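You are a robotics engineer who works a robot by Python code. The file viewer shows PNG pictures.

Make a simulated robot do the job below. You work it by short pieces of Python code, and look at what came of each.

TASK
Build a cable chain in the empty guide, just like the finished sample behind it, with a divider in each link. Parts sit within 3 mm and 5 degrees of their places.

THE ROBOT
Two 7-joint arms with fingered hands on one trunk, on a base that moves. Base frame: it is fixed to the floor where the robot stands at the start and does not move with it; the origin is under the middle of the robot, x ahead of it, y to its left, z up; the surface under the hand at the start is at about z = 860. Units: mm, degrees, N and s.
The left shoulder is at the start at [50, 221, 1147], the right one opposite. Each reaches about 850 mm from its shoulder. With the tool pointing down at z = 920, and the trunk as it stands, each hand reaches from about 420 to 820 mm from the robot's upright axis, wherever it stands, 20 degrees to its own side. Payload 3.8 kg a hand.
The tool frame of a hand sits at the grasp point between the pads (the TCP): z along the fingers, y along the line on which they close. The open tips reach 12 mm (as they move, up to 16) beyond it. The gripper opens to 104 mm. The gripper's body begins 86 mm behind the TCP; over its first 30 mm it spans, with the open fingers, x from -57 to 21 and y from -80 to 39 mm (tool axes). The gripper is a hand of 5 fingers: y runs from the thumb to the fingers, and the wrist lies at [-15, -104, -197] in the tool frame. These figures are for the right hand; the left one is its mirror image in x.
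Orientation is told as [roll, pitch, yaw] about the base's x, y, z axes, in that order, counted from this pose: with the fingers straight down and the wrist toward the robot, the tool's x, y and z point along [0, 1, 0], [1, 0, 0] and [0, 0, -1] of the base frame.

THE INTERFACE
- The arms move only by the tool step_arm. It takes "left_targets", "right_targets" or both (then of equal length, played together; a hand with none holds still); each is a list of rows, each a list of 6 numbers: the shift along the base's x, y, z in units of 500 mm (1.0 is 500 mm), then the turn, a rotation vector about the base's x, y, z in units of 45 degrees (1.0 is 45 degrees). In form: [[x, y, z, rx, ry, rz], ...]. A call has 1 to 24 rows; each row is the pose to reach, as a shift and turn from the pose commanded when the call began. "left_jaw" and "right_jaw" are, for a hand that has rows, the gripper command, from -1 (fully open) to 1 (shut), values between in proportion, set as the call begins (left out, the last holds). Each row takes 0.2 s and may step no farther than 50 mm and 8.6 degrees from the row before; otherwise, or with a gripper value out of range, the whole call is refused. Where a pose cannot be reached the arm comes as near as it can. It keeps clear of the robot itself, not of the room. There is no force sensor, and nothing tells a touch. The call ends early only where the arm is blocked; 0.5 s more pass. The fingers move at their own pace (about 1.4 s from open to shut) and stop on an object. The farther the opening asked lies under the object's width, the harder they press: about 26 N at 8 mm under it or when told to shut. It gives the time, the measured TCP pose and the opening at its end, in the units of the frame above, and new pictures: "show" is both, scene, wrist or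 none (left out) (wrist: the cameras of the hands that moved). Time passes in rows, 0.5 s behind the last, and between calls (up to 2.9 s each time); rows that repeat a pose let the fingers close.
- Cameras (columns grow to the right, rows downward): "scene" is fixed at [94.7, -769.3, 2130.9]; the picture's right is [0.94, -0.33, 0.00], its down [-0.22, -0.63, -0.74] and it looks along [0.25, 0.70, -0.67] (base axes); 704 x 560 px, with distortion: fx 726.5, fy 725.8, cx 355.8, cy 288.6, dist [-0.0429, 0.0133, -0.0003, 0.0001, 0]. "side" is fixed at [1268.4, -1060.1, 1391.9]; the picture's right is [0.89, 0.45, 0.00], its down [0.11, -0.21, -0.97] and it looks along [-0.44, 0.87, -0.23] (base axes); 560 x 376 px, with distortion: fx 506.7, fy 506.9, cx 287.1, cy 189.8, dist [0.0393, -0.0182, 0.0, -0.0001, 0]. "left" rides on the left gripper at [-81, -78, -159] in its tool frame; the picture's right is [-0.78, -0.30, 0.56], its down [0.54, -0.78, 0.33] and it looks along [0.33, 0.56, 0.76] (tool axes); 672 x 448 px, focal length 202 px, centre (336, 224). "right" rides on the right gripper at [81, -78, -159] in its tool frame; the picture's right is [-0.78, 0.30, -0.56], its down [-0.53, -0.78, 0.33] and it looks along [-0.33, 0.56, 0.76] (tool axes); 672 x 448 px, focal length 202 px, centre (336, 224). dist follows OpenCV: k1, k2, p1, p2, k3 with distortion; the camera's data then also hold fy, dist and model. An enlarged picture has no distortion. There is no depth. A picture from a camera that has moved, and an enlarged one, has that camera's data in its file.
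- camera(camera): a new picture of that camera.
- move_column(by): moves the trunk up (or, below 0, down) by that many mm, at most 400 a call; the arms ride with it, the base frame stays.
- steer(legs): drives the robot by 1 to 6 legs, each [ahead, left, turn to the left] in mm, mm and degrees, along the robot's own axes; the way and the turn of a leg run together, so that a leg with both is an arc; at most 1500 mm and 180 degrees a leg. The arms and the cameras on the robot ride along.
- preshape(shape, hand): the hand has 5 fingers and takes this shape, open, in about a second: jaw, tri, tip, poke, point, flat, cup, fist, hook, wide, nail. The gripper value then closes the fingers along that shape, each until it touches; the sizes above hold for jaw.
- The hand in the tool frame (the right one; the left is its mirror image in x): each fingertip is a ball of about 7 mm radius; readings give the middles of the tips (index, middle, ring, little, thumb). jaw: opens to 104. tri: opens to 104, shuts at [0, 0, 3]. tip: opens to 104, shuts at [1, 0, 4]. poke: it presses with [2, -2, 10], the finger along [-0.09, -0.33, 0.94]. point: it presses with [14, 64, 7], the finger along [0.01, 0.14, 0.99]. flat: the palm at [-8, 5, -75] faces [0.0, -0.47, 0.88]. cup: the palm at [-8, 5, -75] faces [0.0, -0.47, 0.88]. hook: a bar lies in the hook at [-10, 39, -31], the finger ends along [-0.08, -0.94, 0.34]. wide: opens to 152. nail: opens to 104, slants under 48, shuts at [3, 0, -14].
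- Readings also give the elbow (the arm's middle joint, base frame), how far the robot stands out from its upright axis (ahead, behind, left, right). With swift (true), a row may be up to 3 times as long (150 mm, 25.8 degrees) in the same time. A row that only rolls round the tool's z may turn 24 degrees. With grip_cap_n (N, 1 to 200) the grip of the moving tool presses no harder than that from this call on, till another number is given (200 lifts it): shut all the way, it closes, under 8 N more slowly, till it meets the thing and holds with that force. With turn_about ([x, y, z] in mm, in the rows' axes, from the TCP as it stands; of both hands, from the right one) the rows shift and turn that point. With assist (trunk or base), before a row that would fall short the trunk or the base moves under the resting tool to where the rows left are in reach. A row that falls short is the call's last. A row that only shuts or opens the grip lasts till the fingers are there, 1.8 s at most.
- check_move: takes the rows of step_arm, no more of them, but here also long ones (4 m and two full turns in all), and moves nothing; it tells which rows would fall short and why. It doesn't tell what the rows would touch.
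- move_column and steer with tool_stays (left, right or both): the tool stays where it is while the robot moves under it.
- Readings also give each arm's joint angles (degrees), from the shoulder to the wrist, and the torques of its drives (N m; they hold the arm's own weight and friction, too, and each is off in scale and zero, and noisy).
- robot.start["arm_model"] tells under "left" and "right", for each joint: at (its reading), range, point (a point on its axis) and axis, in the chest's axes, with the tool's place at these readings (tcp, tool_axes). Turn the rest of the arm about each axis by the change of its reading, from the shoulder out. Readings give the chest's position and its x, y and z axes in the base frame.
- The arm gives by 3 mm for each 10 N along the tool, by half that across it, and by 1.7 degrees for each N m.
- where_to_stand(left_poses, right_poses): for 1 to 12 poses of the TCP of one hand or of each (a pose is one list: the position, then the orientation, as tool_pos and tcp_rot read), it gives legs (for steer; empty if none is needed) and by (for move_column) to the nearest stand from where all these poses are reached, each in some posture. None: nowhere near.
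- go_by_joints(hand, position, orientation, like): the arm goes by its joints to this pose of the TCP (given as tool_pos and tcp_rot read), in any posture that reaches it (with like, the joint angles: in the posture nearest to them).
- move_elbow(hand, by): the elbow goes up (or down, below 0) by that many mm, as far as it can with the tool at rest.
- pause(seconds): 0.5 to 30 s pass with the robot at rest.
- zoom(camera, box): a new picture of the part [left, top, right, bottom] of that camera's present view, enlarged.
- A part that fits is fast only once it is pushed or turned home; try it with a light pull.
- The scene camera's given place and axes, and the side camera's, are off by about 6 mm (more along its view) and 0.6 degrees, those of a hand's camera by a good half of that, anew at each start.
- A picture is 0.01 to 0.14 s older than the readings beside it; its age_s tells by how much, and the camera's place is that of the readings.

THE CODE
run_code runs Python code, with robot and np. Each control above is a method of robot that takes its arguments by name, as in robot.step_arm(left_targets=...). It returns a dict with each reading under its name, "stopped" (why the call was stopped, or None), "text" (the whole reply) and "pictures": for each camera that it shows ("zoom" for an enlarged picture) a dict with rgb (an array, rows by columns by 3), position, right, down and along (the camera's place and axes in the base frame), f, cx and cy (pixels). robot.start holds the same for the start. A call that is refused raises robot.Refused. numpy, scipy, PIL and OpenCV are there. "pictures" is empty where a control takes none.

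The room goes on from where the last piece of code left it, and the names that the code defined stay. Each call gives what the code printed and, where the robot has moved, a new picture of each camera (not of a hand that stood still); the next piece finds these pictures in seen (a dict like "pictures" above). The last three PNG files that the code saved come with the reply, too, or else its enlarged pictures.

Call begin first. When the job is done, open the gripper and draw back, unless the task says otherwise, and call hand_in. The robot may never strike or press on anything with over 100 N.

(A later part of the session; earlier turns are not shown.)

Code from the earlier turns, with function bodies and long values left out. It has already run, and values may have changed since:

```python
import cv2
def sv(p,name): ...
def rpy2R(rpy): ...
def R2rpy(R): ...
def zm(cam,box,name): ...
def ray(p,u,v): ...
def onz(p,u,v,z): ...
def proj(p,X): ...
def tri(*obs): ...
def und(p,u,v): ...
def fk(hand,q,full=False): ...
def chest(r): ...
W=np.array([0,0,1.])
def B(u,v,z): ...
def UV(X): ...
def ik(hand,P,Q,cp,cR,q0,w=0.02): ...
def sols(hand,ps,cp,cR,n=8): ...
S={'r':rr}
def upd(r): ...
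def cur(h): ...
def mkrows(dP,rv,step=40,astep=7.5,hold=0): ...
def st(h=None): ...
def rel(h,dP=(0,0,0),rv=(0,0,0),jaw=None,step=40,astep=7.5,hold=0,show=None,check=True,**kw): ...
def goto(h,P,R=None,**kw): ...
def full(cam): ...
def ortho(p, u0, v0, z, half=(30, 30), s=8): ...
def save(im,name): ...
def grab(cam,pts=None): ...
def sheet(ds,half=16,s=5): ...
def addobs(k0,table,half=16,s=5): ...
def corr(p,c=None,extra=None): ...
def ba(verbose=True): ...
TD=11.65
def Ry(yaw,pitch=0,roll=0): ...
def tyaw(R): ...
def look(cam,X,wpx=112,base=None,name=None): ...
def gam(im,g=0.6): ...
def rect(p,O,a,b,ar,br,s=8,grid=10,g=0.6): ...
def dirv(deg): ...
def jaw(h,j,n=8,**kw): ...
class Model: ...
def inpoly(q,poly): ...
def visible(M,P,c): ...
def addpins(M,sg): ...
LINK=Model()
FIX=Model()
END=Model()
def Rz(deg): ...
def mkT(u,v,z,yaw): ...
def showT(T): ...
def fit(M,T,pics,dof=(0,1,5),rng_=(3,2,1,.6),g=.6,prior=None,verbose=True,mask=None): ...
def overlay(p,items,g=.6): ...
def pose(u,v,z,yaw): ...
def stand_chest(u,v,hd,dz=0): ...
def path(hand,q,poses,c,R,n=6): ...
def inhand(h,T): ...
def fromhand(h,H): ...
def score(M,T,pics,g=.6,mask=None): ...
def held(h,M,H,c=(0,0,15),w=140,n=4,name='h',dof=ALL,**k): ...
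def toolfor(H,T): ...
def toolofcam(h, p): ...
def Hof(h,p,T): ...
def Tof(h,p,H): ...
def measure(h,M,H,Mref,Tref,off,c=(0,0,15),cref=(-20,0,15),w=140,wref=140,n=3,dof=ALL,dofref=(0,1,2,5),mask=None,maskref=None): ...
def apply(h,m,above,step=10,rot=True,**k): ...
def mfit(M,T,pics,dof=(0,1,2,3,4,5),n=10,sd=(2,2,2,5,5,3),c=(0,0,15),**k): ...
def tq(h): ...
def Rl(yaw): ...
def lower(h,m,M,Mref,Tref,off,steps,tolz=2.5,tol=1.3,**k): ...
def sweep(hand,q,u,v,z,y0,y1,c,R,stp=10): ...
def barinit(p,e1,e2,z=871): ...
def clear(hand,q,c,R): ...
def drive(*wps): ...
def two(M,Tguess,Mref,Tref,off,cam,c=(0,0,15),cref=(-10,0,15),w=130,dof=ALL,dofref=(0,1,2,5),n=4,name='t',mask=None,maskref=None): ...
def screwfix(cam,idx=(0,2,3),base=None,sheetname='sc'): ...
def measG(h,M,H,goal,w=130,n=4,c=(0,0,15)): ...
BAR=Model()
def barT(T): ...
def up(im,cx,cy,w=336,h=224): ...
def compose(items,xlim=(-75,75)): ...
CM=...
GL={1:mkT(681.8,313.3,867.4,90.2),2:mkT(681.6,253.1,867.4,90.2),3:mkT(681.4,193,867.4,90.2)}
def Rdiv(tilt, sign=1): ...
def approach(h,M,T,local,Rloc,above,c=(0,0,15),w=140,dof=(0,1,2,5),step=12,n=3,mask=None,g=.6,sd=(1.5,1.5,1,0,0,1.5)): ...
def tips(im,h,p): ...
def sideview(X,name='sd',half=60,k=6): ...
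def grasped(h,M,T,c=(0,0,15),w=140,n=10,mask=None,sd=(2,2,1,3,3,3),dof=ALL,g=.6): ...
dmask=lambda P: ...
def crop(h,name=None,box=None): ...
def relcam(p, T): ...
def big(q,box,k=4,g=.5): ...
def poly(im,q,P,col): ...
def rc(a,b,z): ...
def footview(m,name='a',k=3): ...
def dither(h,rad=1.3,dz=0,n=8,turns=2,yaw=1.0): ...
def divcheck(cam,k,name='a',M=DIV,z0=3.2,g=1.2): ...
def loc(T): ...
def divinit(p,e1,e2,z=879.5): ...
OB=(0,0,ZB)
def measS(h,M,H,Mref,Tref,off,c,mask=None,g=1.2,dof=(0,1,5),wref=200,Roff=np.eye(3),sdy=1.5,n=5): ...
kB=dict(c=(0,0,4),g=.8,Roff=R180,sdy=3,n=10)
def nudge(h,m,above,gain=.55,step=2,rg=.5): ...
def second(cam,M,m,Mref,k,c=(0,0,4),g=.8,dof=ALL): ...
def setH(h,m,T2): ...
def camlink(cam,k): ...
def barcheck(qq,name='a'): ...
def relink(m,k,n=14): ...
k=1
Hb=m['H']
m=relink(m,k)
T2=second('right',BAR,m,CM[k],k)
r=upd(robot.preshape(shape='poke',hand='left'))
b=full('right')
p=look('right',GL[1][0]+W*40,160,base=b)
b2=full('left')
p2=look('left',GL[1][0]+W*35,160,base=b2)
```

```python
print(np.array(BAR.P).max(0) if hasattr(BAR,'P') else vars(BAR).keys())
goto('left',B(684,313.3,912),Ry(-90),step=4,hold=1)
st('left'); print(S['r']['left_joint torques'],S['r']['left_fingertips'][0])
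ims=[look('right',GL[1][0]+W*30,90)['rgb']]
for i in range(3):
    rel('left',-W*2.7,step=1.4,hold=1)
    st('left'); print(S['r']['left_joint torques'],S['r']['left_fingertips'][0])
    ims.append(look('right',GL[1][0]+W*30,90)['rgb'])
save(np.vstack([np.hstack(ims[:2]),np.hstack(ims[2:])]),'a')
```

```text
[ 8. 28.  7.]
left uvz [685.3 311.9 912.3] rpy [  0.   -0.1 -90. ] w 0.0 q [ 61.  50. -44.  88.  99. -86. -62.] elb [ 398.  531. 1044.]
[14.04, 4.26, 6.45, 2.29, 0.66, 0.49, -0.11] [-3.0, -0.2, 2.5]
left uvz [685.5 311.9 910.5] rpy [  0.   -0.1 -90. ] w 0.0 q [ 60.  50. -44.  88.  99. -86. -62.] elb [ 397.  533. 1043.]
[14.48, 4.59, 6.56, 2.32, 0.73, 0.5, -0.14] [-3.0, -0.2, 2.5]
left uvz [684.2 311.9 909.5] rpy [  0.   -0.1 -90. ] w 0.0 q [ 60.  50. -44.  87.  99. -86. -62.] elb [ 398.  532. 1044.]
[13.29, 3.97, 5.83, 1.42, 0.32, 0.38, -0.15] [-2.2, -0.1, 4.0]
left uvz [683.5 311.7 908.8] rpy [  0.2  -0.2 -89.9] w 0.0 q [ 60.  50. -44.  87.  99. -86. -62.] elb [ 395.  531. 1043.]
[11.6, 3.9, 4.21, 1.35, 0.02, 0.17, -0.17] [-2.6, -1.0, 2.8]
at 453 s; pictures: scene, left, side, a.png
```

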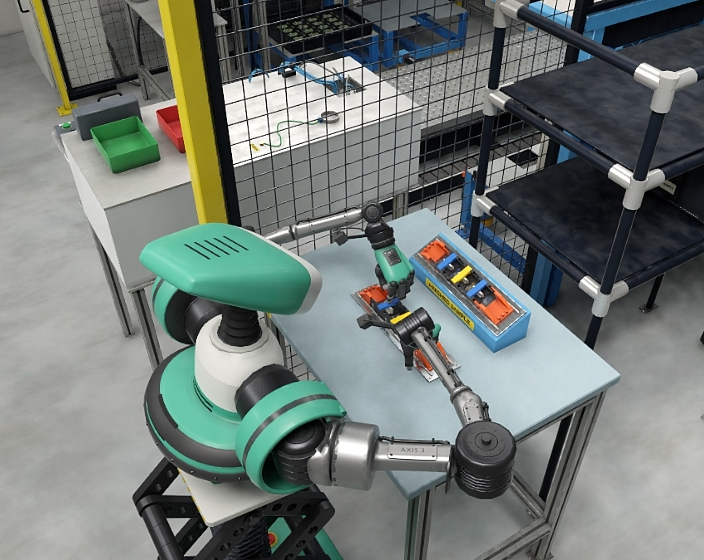

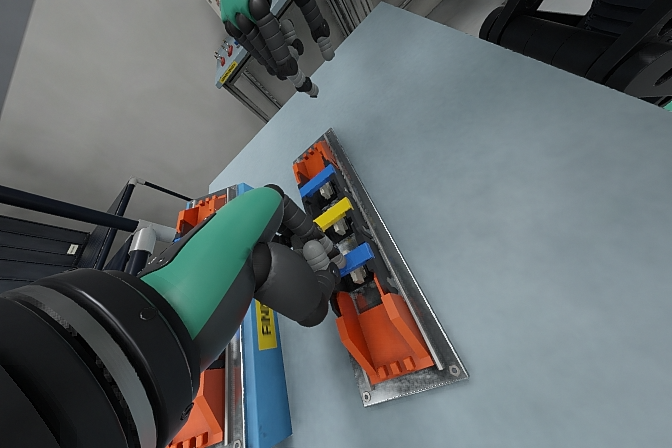

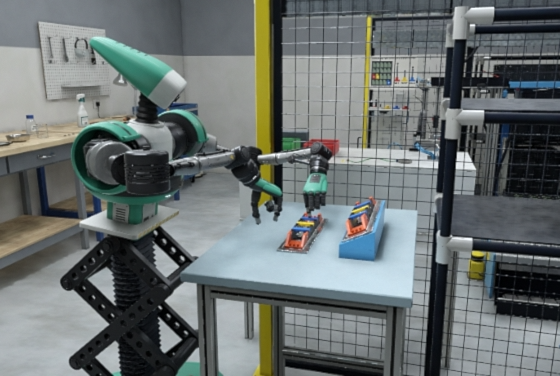

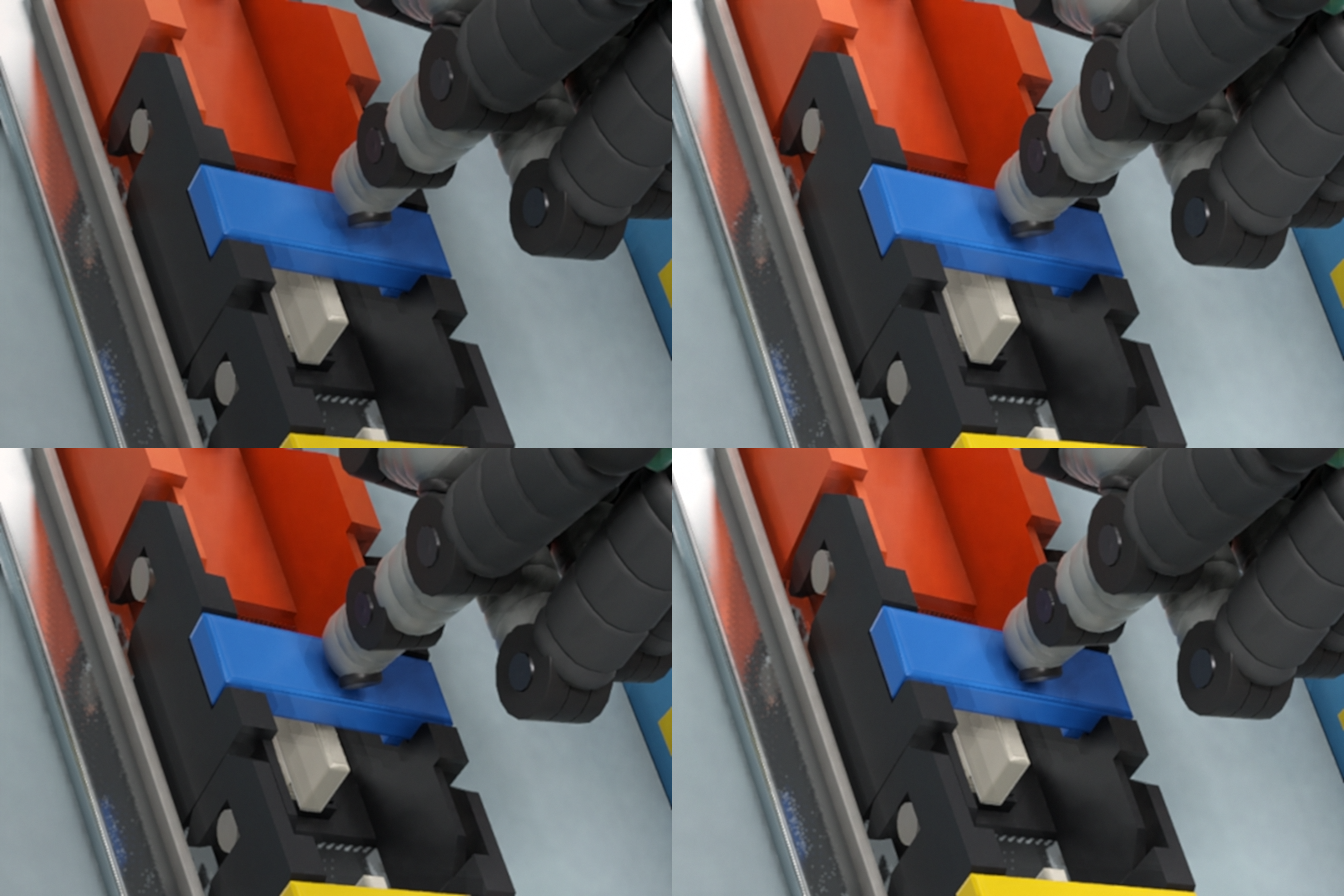

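```python
rel('left',-W*2.5,step=1.3,hold=2)
st('left'); print(S['r']['left_joint torques'],S['r']['left_fingertips'][0])
im1=look('right',GL[1][0]+W*30,90)['rgb']
rel('left',W*30,step=5)
im2=look('right',GL[1][0]+W*30,90)['rgb']
qq=[camlink('left',1),camlink('right',1)]
barcheck(qq,'a')
save(np.hstack([im1,im2]),'b')
st('left')
```

```text
left uvz [683.3 311.4 908.8] rpy [  0.1  -0.2 -89.8] w 0.0 q [ 60.  50. -44.  87.  99. -86. -62.] elb [ 395.  531. 1043.]
[8.79, 4.1, 2.74, 0.77, -0.49, -0.37, -0.19] [-2.3, -0.5, 2.4]
[2.66 x4/6] uvz [681.72 311.84 868.24] roll 0.0 pitch 0.0 yaw 89.9 n 1505 inl 0.72 med 0.16
uvz [681.81 311.88 868.4 ] roll -0.0 pitch 0.0 yaw 89.8 n 1038 inl 0.82 med 0.11
[2.93 x6/6] uvz [683.07 315.7  867.06] roll 0.0 pitch 0.0 yaw 89.9 n 1303 inl 0.62 med 0.17
uvz [682.82 315.33 867.46] roll 0.0 pitch 0.0 yaw 89.8 n 1219 inl 0.74 med 0.16
[3.74 x3/5] uvz [ 0.08 -0.25 23.48] roll 0.2 pitch 0.9 yaw -11.8 n 320 inl 0.88 med 0.08
bar [ 0.13 -0.23 23.48] [ 0.2  0.9 -0.1]
[2.74 x5/5] uvz [-0.07 -0.2   4.74] roll 0.0 pitch 0.0 yaw -11.7 n 268 inl 0.76 med 0.14
div [-0.03 -0.21  4.74] [0. 0. 0.]
left uvz [684.8 312.1 933.4] rpy [ -0.1   0.  -89.9] w 0.0 q [ 63.  50. -43.  88.  99. -88. -60.] elb [ 402.  529. 1050.]
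at 456 s; pictures: scene, left, side, a.png, b.png
```

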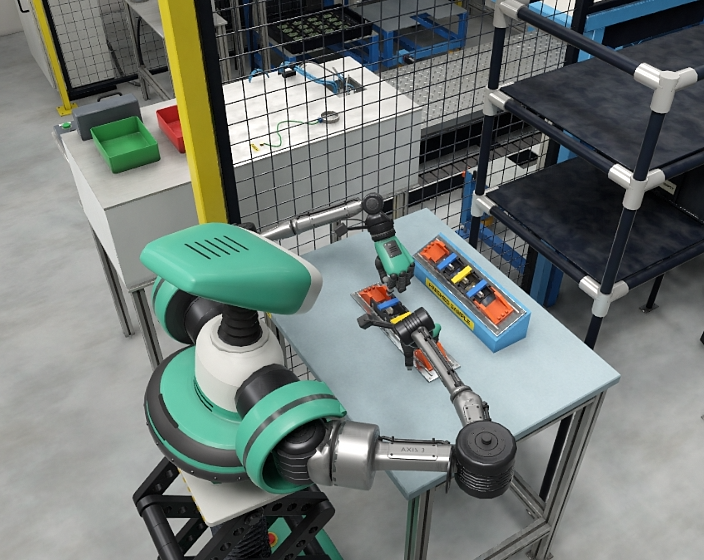

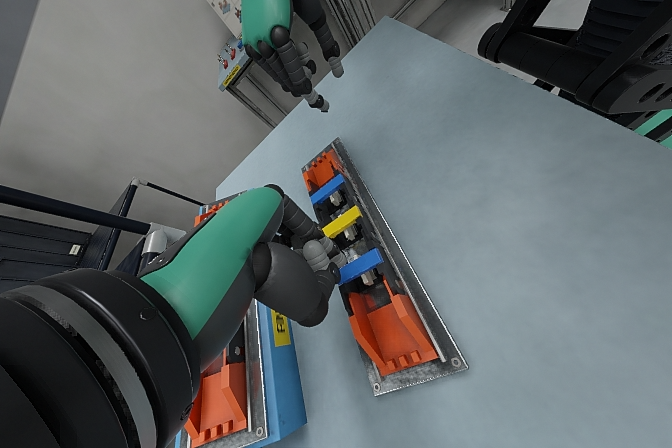

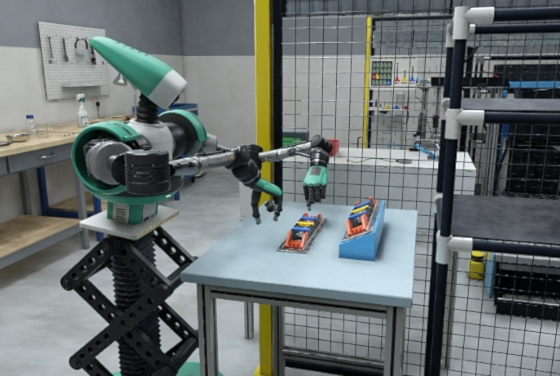

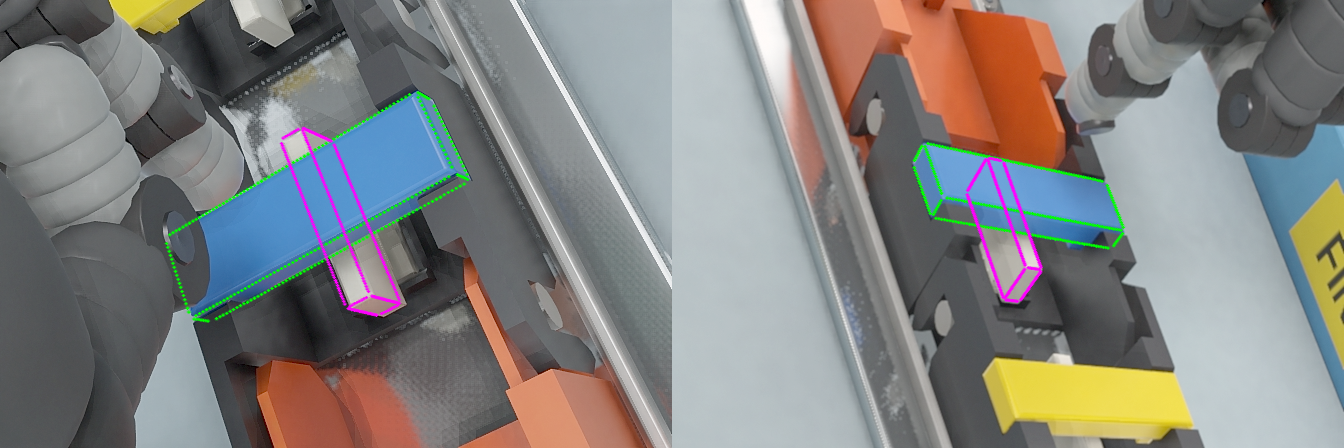

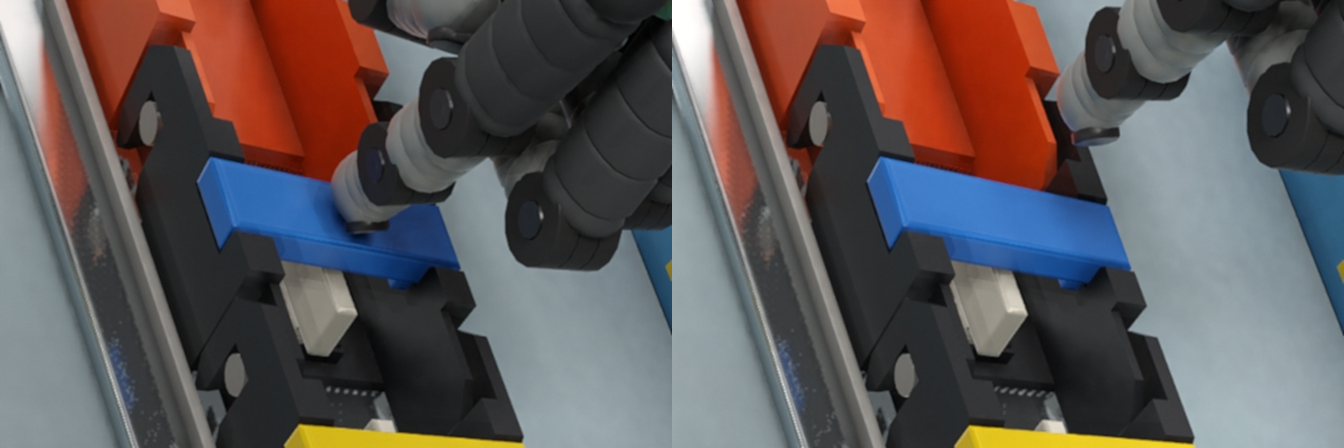

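```python
goto('right',B(599,-20,955),Ry(45),step=25)
ims=[]
for kk,vv in [(2,252.6),(3,192.6)]:
    goto('left',B(684,vv,932),Ry(-90),step=15)
    goto('left',B(684,vv,913),Ry(-90),step=5,hold=1); st('left'); print(S['r']['left_joint torques'])
    ims.append(look('right',GL[kk][0]+W*30,90)['rgb'])
    rel('left',-W*10.5,step=1.4,hold=2); st('left'); print(S['r']['left_joint torques'])
    ims.append(look('right',GL[kk][0]+W*30,90)['rgb'])
    rel('left',W*30,step=5)
save(np.vstack([np.hstack(ims[:2]),np.hstack(ims[2:])]),'a')
st()
```

```text
left uvz [686.2 253.9 912.3] rpy [  0.5   0.2 -89.9] w 0.0 q [ 62.  44. -46.  90.  94. -84. -54.] elb [ 416.  512. 1033.]
[14.79, 2.22, 6.29, 2.42, 0.53, 0.57, -0.03]
left uvz [684.4 252.2 908.2] rpy [  0.7  -0.1 -90. ] w 0.0 q [ 62.  44. -47.  90.  95. -83. -55.] elb [ 415.  513. 1036.]
[9.92, 3.73, 2.75, 0.66, -0.52, -0.34, -0.21]
left uvz [682.2 195.1 914.4] rpy [  0.   -0.2 -90. ] w 0.0 q [ 64.  38. -49.  91.  91. -82. -48.] elb [ 436.  482. 1031.]
[15.24, 0.96, 6.34, 1.89, 0.59, 0.53, -0.13]
left uvz [682.8 194.4 908.2] rpy [  0.3  -0.3 -90. ] w 0.0 q [ 63.  38. -49.  91.  90. -81. -49.] elb [ 432.  482. 1030.]
[11.46, 2.57, 4.09, 1.64, -0.03, 0.01, -0.24]
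left uvz [683.4 195.  934.8] rpy [  0.2  -0.3 -90. ] w 0.0 q [ 65.  38. -48.  91.  91. -84. -47.] elb [ 438.  484. 1037.]
right uvz [597.4 -21.2 957.6] rpy [ 0.  -0.4 44.8] w 39.5 q [104.  68. -96. 131.  78. -53.  22.] elb [ 355. -380. 1164.]
at 470 s; pictures: scene, right, left, side, a.png
```

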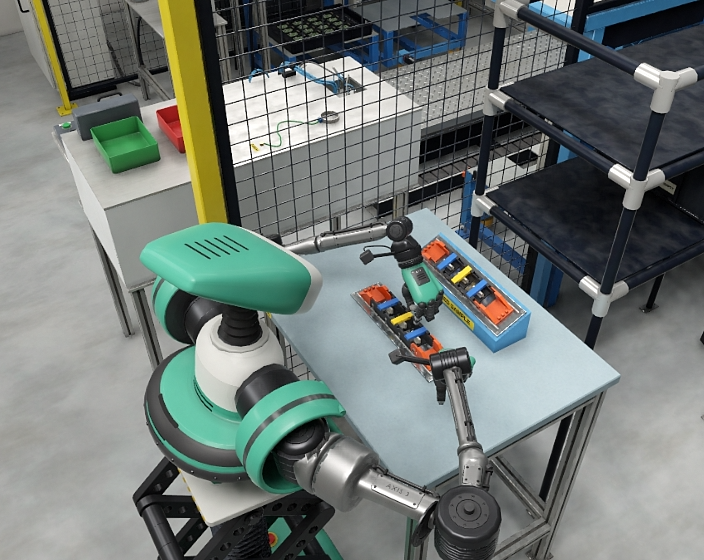

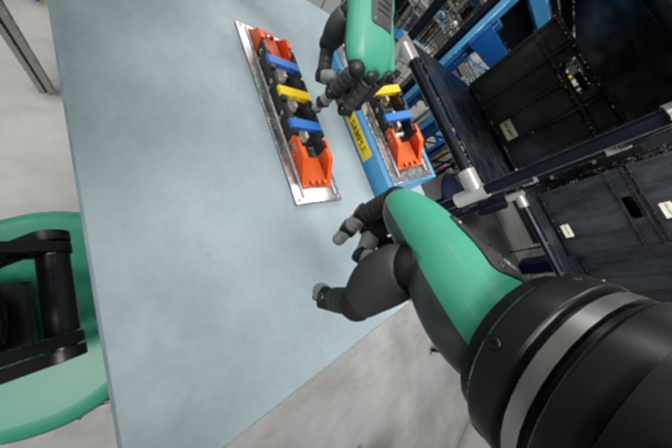

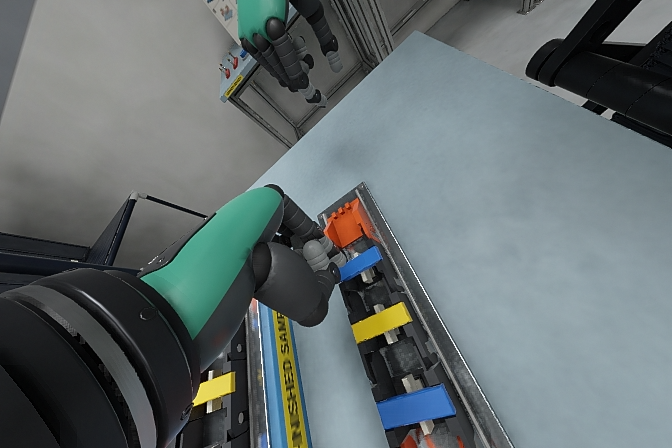

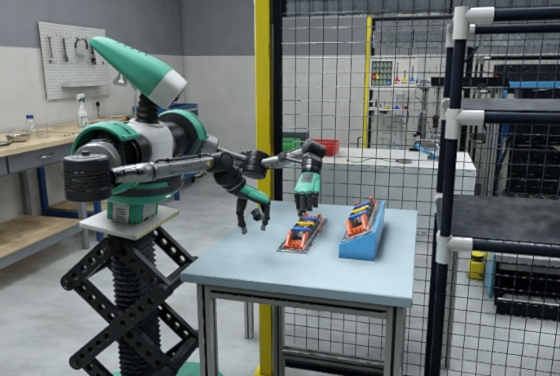

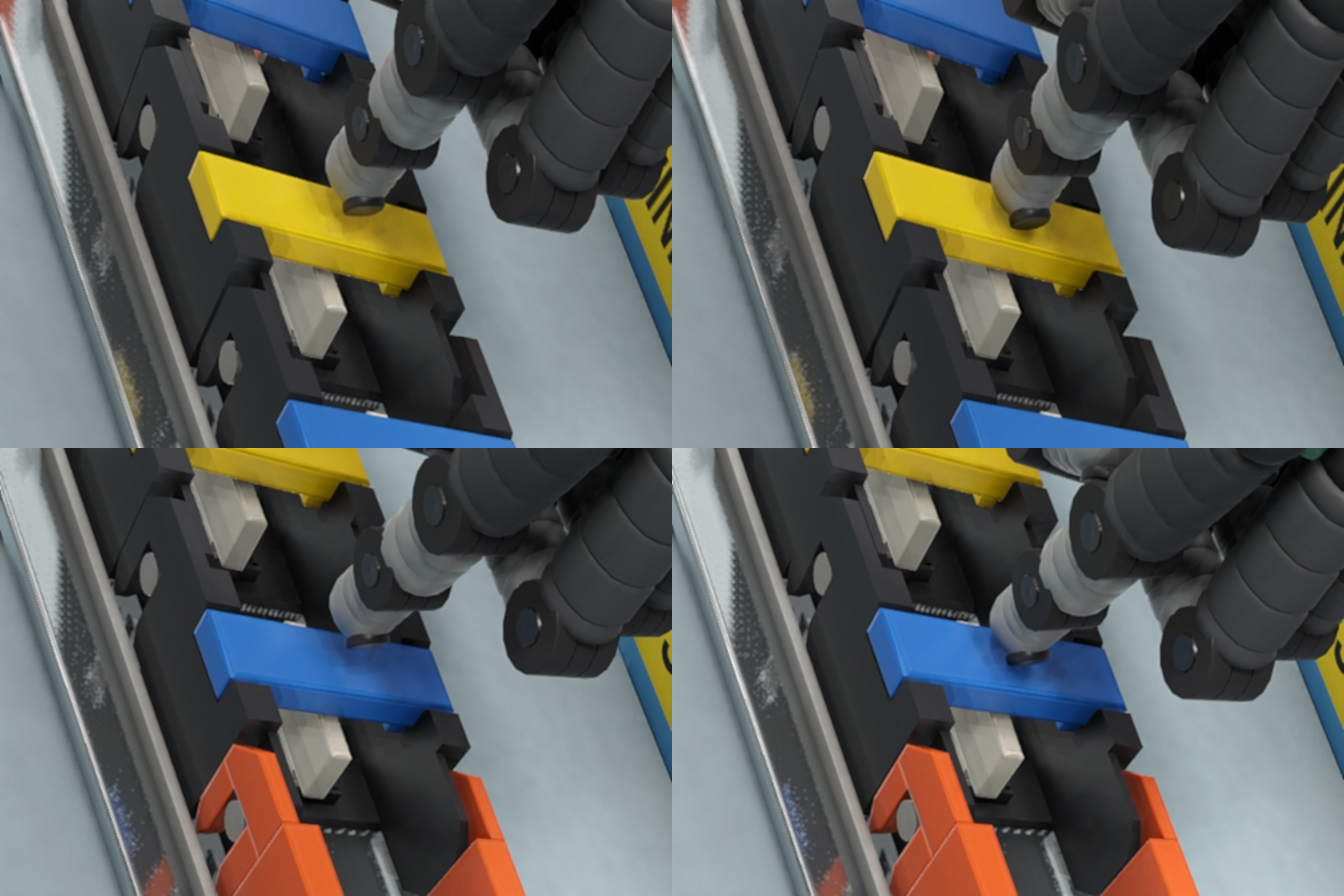

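```python
rel('left',W*45,step=15)
goto('left',B(590,430,1000),Ry(-30),step=30,astep=6)
upd(robot.preshape(shape='jaw',hand='left'))
jaw('left',-1,4,grip_cap_n=200)
goto('right',B(560,40,1000),Ry(20),step=25,astep=6)
upd(robot.preshape(shape='jaw',hand='right'))
jaw('right',-1,4)
st()
a=look('scene',B(770,240,900),520,name='a')
b=look('left',B(770,240,910),560,name='b')
c=look('right',B(770,240,910),560,name='c')
```

```text
left uvz [592.4 429.6 998. ] rpy [  0.1  -0.4 -30. ] w 95.1 q [ 49. 105. -39. 126. 105. -49.  -6.] elb [ 198.  609. 1212.]
right uvz [ 561.6   40.6 1000. ] rpy [-0.2  0.4 20. ] w 94.1 q [110.  52. -92. 138.  67. -76.  71.] elb [ 418. -336. 1195.]
at 480 s; pictures: scene, right, left, side, a.png, b.png, c.png
```

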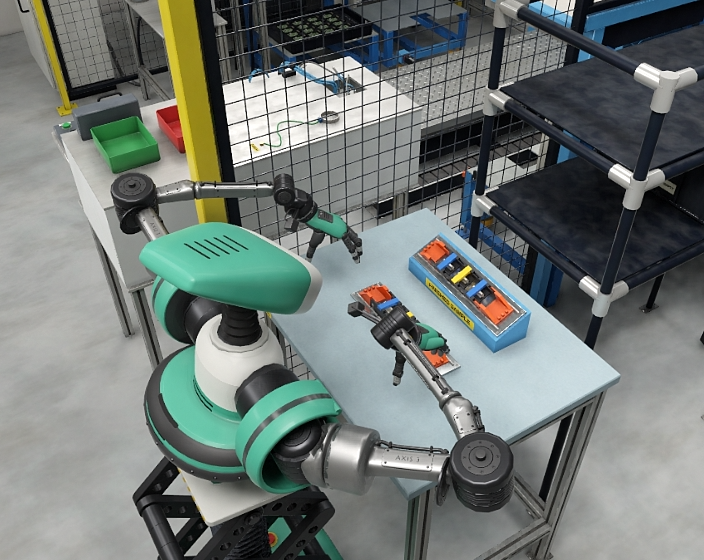

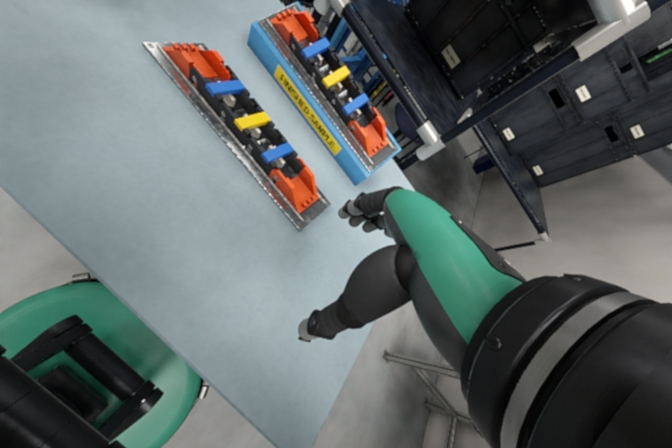

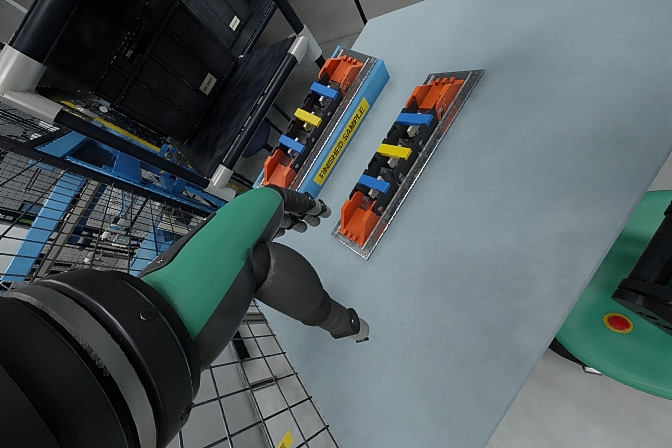

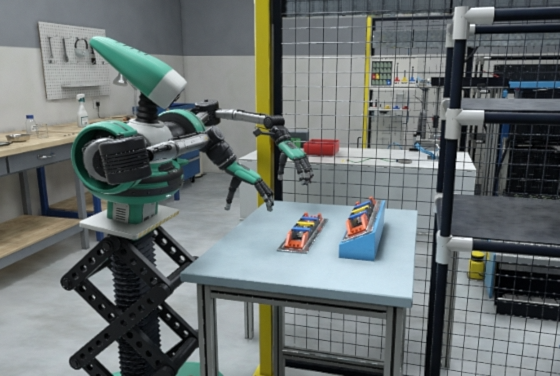

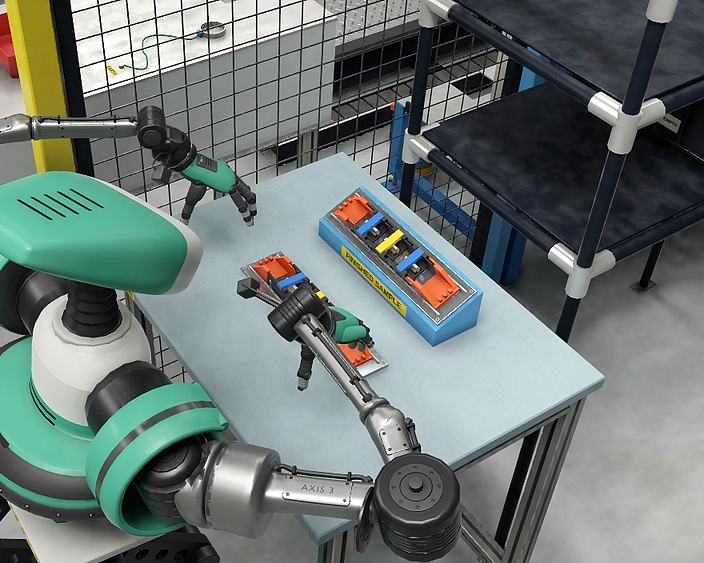

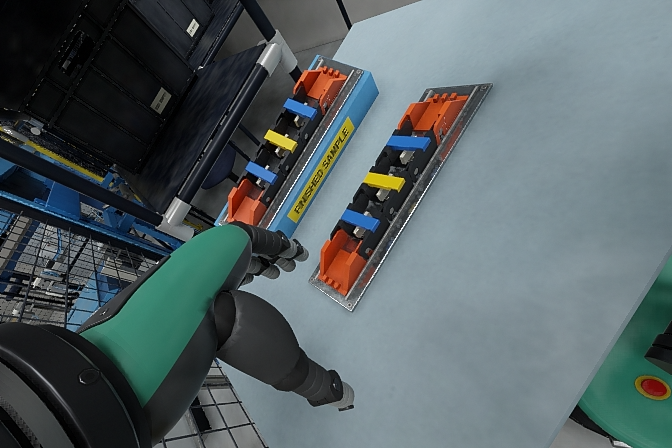

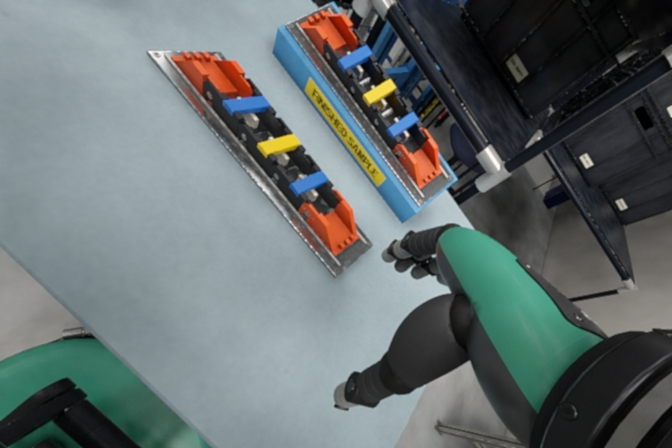

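```python
l1=look('left',B(682,250,885),250); l2=look('left',B(880,240,950),230)
r1=look('right',B(682,250,885),300); r2=look('right',B(880,240,950),300)
save(np.vstack([np.hstack([l1['rgb'],l2['rgb']]),np.hstack([r1['rgb'],r2['rgb']])]),'a')
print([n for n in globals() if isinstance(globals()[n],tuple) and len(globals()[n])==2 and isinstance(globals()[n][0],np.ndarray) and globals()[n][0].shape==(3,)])
for n in [n for n in globals() if isinstance(globals()[n],tuple) and len(globals()[n])==2 and isinstance(globals()[n][0],np.ndarray) and globals()[n][0].shape==(3,) and np.linalg.norm(globals()[n][0])>500]:
    T_=globals()[n]; print(n,UV(T_[0]).round(1),round(np.degrees(np.arctan2(T_[1][1,0],T_[1][0,0]))-TD,1))
print(GL.keys() if hasattr(GL,'keys') else len(GL)); 
for kk in (GL.keys() if hasattr(GL,'keys') else range(len(GL))):
    try: print(kk,UV(GL[kk][0]))
    except Exception as e: print(kk,e)
print(FIX.P.min(0),FIX.P.max(0),END.P.min(0),END.P.max(0),LINK.P.min(0),LINK.P.max(0))
```

```text
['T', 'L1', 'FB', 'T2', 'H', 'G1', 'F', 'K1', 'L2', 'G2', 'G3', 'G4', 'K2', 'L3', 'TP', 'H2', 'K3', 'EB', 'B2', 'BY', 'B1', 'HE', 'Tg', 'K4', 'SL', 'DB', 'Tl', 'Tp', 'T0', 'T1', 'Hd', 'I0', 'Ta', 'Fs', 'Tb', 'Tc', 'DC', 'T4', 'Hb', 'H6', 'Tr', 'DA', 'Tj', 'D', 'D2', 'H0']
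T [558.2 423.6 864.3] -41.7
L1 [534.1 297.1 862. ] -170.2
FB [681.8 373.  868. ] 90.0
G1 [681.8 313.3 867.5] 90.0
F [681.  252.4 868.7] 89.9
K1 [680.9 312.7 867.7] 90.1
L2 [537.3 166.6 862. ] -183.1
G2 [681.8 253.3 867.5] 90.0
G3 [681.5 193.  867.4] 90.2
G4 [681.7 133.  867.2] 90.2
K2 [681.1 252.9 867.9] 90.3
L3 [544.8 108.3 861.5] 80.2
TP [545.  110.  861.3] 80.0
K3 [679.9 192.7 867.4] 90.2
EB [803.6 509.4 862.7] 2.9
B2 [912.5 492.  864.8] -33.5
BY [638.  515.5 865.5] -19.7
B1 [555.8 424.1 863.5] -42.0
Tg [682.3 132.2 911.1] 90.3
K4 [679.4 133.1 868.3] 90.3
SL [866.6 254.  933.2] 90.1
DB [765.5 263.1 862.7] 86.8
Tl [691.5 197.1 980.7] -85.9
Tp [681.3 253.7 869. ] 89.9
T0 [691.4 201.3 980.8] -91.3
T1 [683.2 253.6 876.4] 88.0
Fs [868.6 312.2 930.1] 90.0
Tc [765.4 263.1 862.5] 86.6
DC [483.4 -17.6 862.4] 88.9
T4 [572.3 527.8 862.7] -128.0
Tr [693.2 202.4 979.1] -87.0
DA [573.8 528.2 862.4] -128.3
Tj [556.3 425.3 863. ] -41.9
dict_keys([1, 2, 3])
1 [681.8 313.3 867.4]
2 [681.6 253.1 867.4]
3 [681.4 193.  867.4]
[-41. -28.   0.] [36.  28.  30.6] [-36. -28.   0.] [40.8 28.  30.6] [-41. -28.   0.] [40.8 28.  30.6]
at 483 s; pictures: a.png
```

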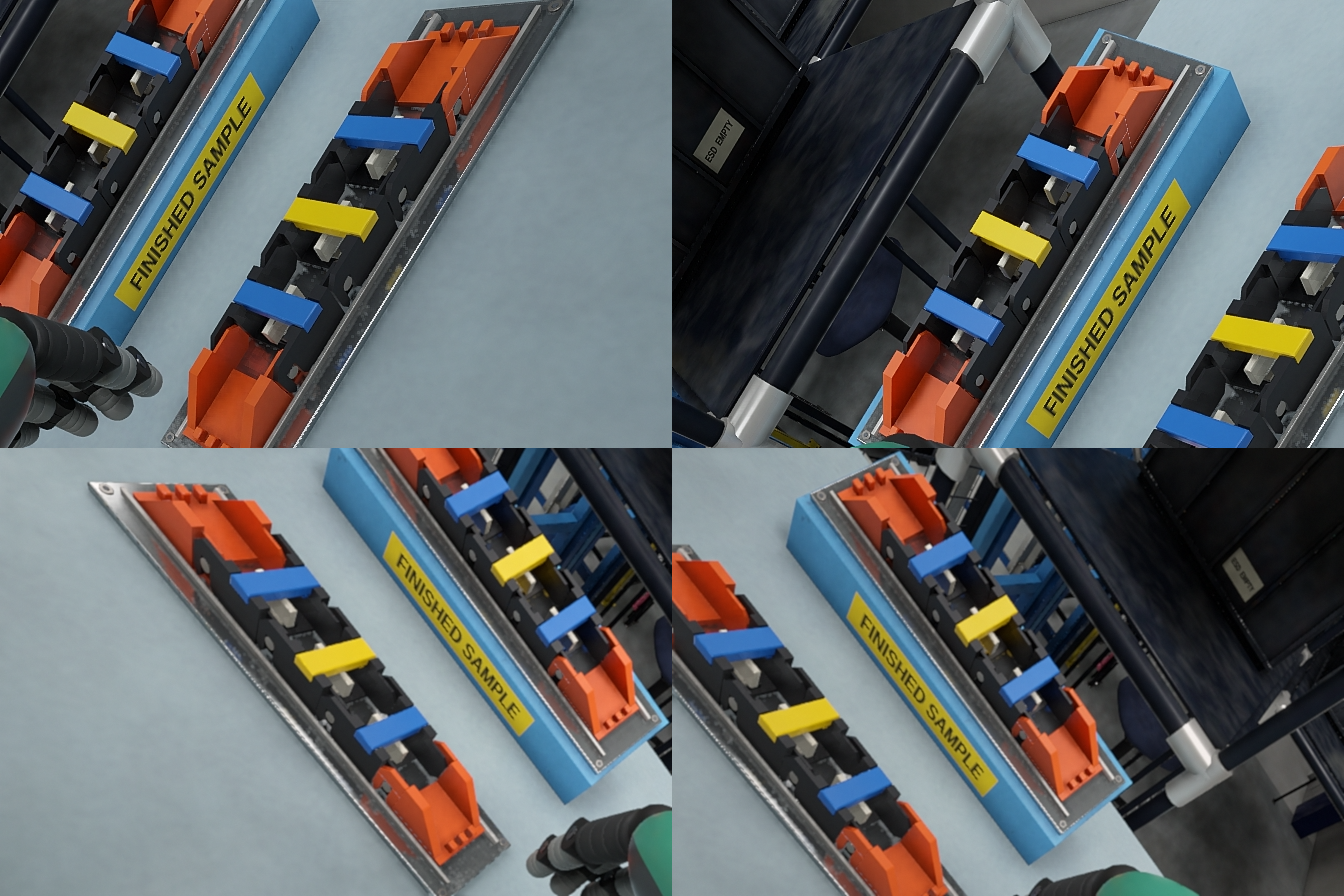

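```python
parts=[('fixed',FIX,(B(681.8,373.2,867.4),GL[1][1])),('link1',LINK,GL[1]),('link2',LINK,GL[2]),('link3',LINK,GL[3]),('end',END,(B(681.4,133,867.4),GL[3][1]))]
rows=[]
for cam in ['left','right']:
    b=full(cam); res=[]; ims=[]
    for n,M,T0_ in parts:
        p=look(cam,T0_[0]+W*15,120,base=b)
        T_=mfit(M,T0_,[p],dof=(0,1,5),n=10,sd=(1.5,1.5,0,0,0,.7),g=.6)
        res.append(T_); ims.append(cv2.resize(overlay(p,[(M,T_)],.6),(336,224),interpolation=cv2.INTER_AREA) if 'cv2' in globals() else overlay(p,[(M,T_)],.6)[::2,::2])
    for (n,_,_),T_ in zip(parts,res):
        print('  ==',cam,n,np.array2string(UV(T_[0]-res[0][0]),precision=1),round(np.degrees(np.arctan2(T_[1][1,0],T_[1][0,0]))-TD,1))
    rows.append(np.hstack(ims))
save(np.vstack(rows),'a')
```

```text
[3.31 x10/10] uvz [682.04 373.64 867.4 ] roll 0.0 pitch 0.0 yaw 90.0 n 612 inl 0.83 med 0.13
[2.48 x8/10] uvz [682.25 313.51 867.4 ] roll 0.0 pitch 0.0 yaw 90.1 n 741 inl 0.77 med 0.13
[2.17 x9/10] uvz [682.29 253.39 867.4 ] roll 0.0 pitch 0.0 yaw 90.1 n 669 inl 0.74 med 0.13
[2.30 x9/10] uvz [681.9  193.58 867.4 ] roll 0.0 pitch 0.0 yaw 90.2 n 688 inl 0.70 med 0.13
[3.15 x9/10] uvz [681.72 134.08 867.4 ] roll 0.0 pitch 0.0 yaw 90.1 n 736 inl 0.81 med 0.12
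  == left fixed [0. 0. 0.] 90.0
  == left link1 [  0.2 -60.1   0. ] 90.1
  == left link2 [   0.2 -120.2    0. ] 90.1
  == left link3 [  -0.1 -180.1    0. ] 90.2
  == left end [  -0.3 -239.6    0. ] 90.1
[2.97 x10/10] uvz [682.49 373.72 867.4 ] roll 0.0 pitch 0.0 yaw 89.7 n 614 inl 0.78 med 0.16
[2.42 x10/10] uvz [682.59 313.56 867.4 ] roll 0.0 pitch 0.0 yaw 90.1 n 659 inl 0.71 med 0.16
[2.35 x7/10] uvz [682.65 253.38 867.4 ] roll 0.0 pitch 0.0 yaw 90.3 n 671 inl 0.70 med 0.14
[2.45 x9/10] uvz [682.23 193.52 867.4 ] roll 0.0 pitch 0.0 yaw 90.4 n 683 inl 0.64 med 0.14
[3.30 x10/10] uvz [682.01 133.62 867.4 ] roll 0.0 pitch 0.0 yaw 90.0 n 748 inl 0.77 med 0.13
  == right fixed [0. 0. 0.] 89.7
  == right link1 [  0.1 -60.2   0. ] 90.1
  == right link2 [   0.2 -120.3    0. ] 90.3
  == right link3 [  -0.3 -180.2    0. ] 90.4
  == right end [  -0.5 -240.1    0. ] 90.0
at 503 s; pictures: a.png
```

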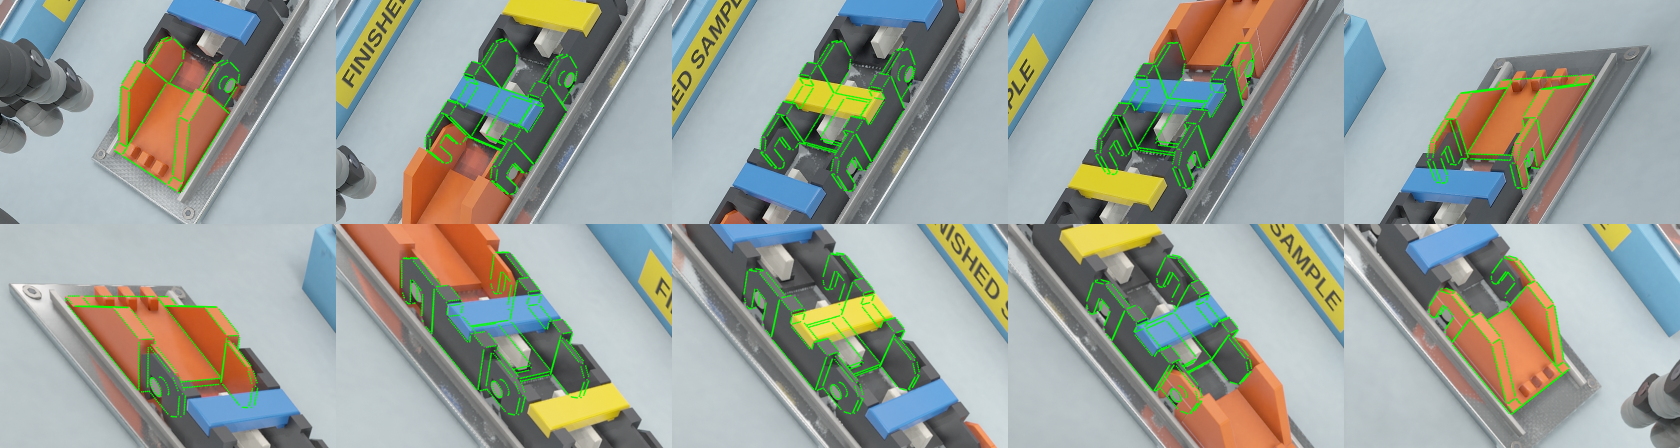

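```python
for kk in (1,2,3):
    qq=[camlink('left',kk),camlink('right',kk)]
    barcheck(qq,'c')
goto('right',B(540,-130,1020),Ry(20),step=25,astep=6)
robot.pause(seconds=2)
st()
a=look('scene',B(770,240,900),330,name='a')
b=look('side',B(770,240,900),300,name='b')
```

```text
[3.00 x6/6] uvz [682.43 313.5  867.09] roll 0.0 pitch 0.0 yaw 90.0 n 1554 inl 0.68 med 0.14
uvz [682.24 313.55 867.34] roll 0.0 pitch -0.0 yaw 90.1 n 1452 inl 0.82 med 0.10
[2.97 x5/6] uvz [682.66 313.69 867.21] roll 0.0 pitch 0.0 yaw 90.1 n 1366 inl 0.64 med 0.15
uvz [682.47 313.49 867.5 ] roll 0.0 pitch 0.0 yaw 90.1 n 1194 inl 0.71 med 0.14
[3.99 x4/5] uvz [-0.05  0.29 23.52] roll -0.0 pitch 1.8 yaw -11.9 n 338 inl 0.77 med 0.11
bar [-0.11  0.28 23.52] [-0.   1.8 -0.3]
[3.10 x5/5] uvz [ 0.15 -0.13  4.49] roll 0.0 pitch 0.0 yaw -11.7 n 280 inl 0.75 med 0.13
div [ 0.18 -0.1   4.49] [0. 0. 0.]
[2.72 x6/6] uvz [682.51 253.17 866.88] roll 0.0 pitch 0.0 yaw 89.9 n 1480 inl 0.65 med 0.15
uvz [682.21 253.39 867.32] roll 0.0 pitch -0.0 yaw 89.9 n 1335 inl 0.78 med 0.11
[2.82 x4/6] uvz [683.22 253.96 866.52] roll 0.0 pitch 0.0 yaw 89.9 n 1405 inl 0.56 med 0.18
uvz [682.82 253.62 866.94] roll 0.0 pitch 0.0 yaw 89.8 n 1260 inl 0.64 med 0.16
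[4.00 x5/5] uvz [-0.01  0.26 23.37] roll -0.1 pitch 1.5 yaw -11.2 n 337 inl 0.90 med 0.07
bar [-0.06  0.25 23.37] [-0.1  1.5  0.4]
[3.11 x5/5] uvz [0.31 0.21 4.42] roll 0.0 pitch 0.0 yaw -11.7 n 274 inl 0.78 med 0.09
div [0.26 0.27 4.42] [0. 0. 0.]
[2.96 x4/6] uvz [682.23 193.2  866.82] roll 0.0 pitch 0.0 yaw 89.8 n 1533 inl 0.59 med 0.18
uvz [682.16 193.26 866.99] roll 0.0 pitch -0.0 yaw 89.9 n 1366 inl 0.80 med 0.15
[2.99 x6/6] uvz [683.3  193.94 866.13] roll 0.0 pitch 0.0 yaw 89.8 n 1476 inl 0.58 med 0.16
uvz [683.1  193.81 866.39] roll -0.0 pitch 0.0 yaw 89.9 n 1425 inl 0.69 med 0.17
[4.00 x5/5] uvz [ 0.19  0.1  23.32] roll 0.3 pitch -0.9 yaw -11.6 n 344 inl 0.80 med 0.09
bar [ 0.16  0.14 23.32] [ 0.3 -0.9  0. ]
[3.00 x5/5] uvz [0.45 0.04 4.17] roll 0.0 pitch 0.0 yaw -11.7 n 277 inl 0.79 med 0.15
div [0.43 0.13 4.17] [0. 0. 0.]
CHECK: right hand would fall short: row 4, 5, 6, 7 (row 4: joint 4 at its end (1 is at the shoulder); short by 24.0 mm and 0.0 degrees; the last pose is in reach with the trunk moved by -100.0 mm; with assist the robot looks for a place from which the rows are in reach)
right fingertips at the last pose, as now bent (base frame): [[601.0, 18.0, 1017.0], [610.0, 3.0, 1015.0], [620.0, -9.0, 1019.0], [626.0, -24.0, 1038.0], [505.0, -49.0, 1018.0]]
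Traceback (most recent call last):
  File "code147", line 4, in <module>
    goto('right',B(540,-130,1020),Ry(20),step=25,astep=6)
    ~~~~^^^^^^^^^^^^^^^^^^^^^^^^^^^^^^^^^^^^^^^^^^^^^^^^^
  File "code10", line 39, in goto
    return rel(h,np.array(P)-p,rv,**kw)
  File "code10", line 29, in rel
    if not t.startswith('every row'): print('CHECK:',t); raise RuntimeError('unreachable')
                                                         ^^^^^^^^^^^^^^^^^^^^^^^^^^^^^^^^^
RuntimeError: unreachable
at 526 s; pictures: scene, side, c.png
```

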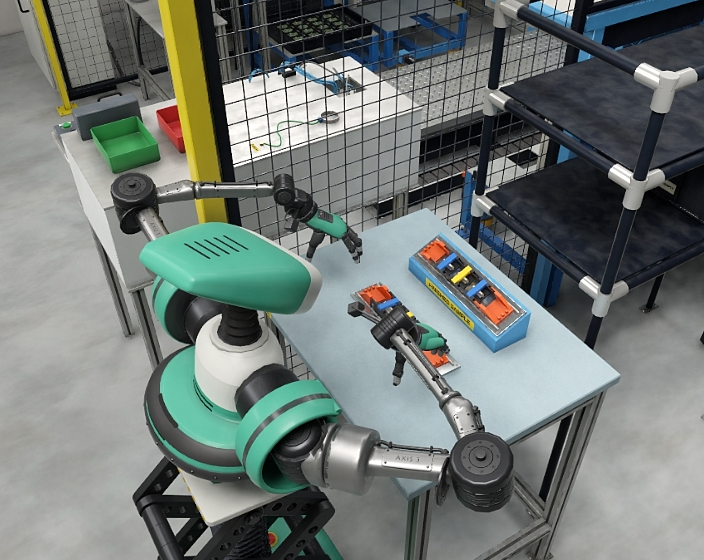

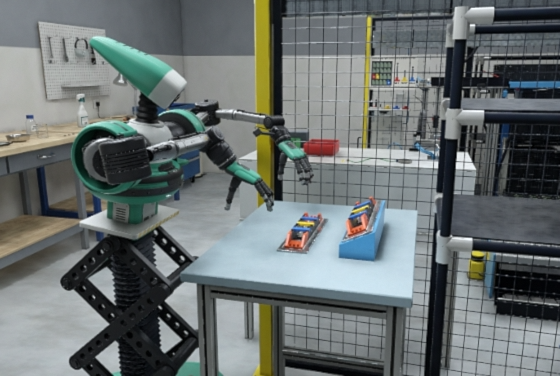

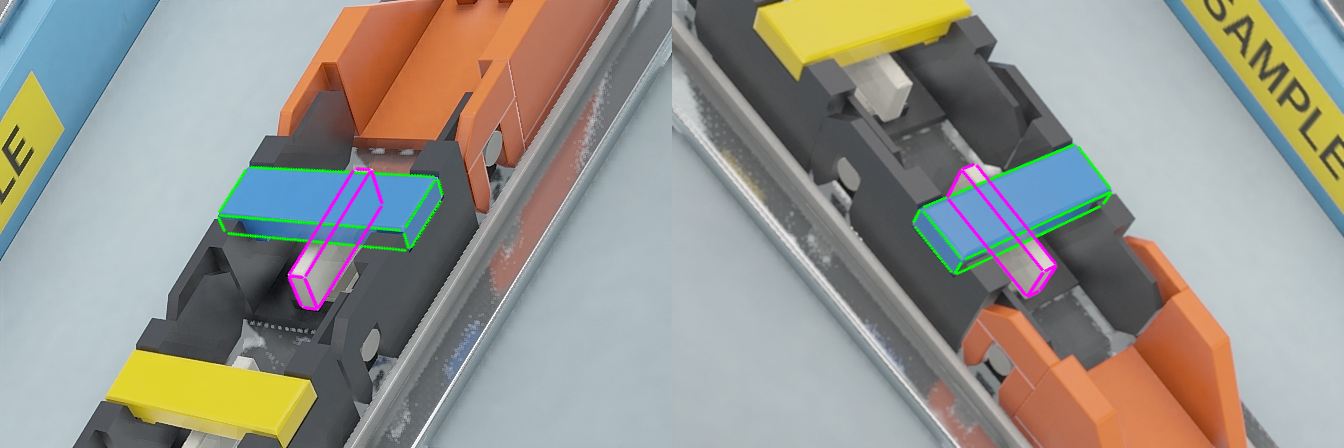

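```python
goto('right',B(610,-130,1000),Ry(20),step=25,astep=6)
robot.pause(seconds=2)
st()
a=look('scene',B(770,240,900),330,name='a')
b=look('side',B(770,240,900),300,name='b')
```

```text
left uvz [592.4 429.7 998. ] rpy [  0.1  -0.4 -30. ] w 95.1 q [ 49. 105. -39. 126. 105. -49.  -6.] elb [ 198.  609. 1212.]
right uvz [ 609.7 -129.1 1001. ] rpy [ 0.4 -0.1 19.8] w 94.1 q [106.  84. -89. 133.  78. -64.  33.] elb [ 280. -406. 1161.]
at 533 s; pictures: scene, right, side, a.png, b.png
```

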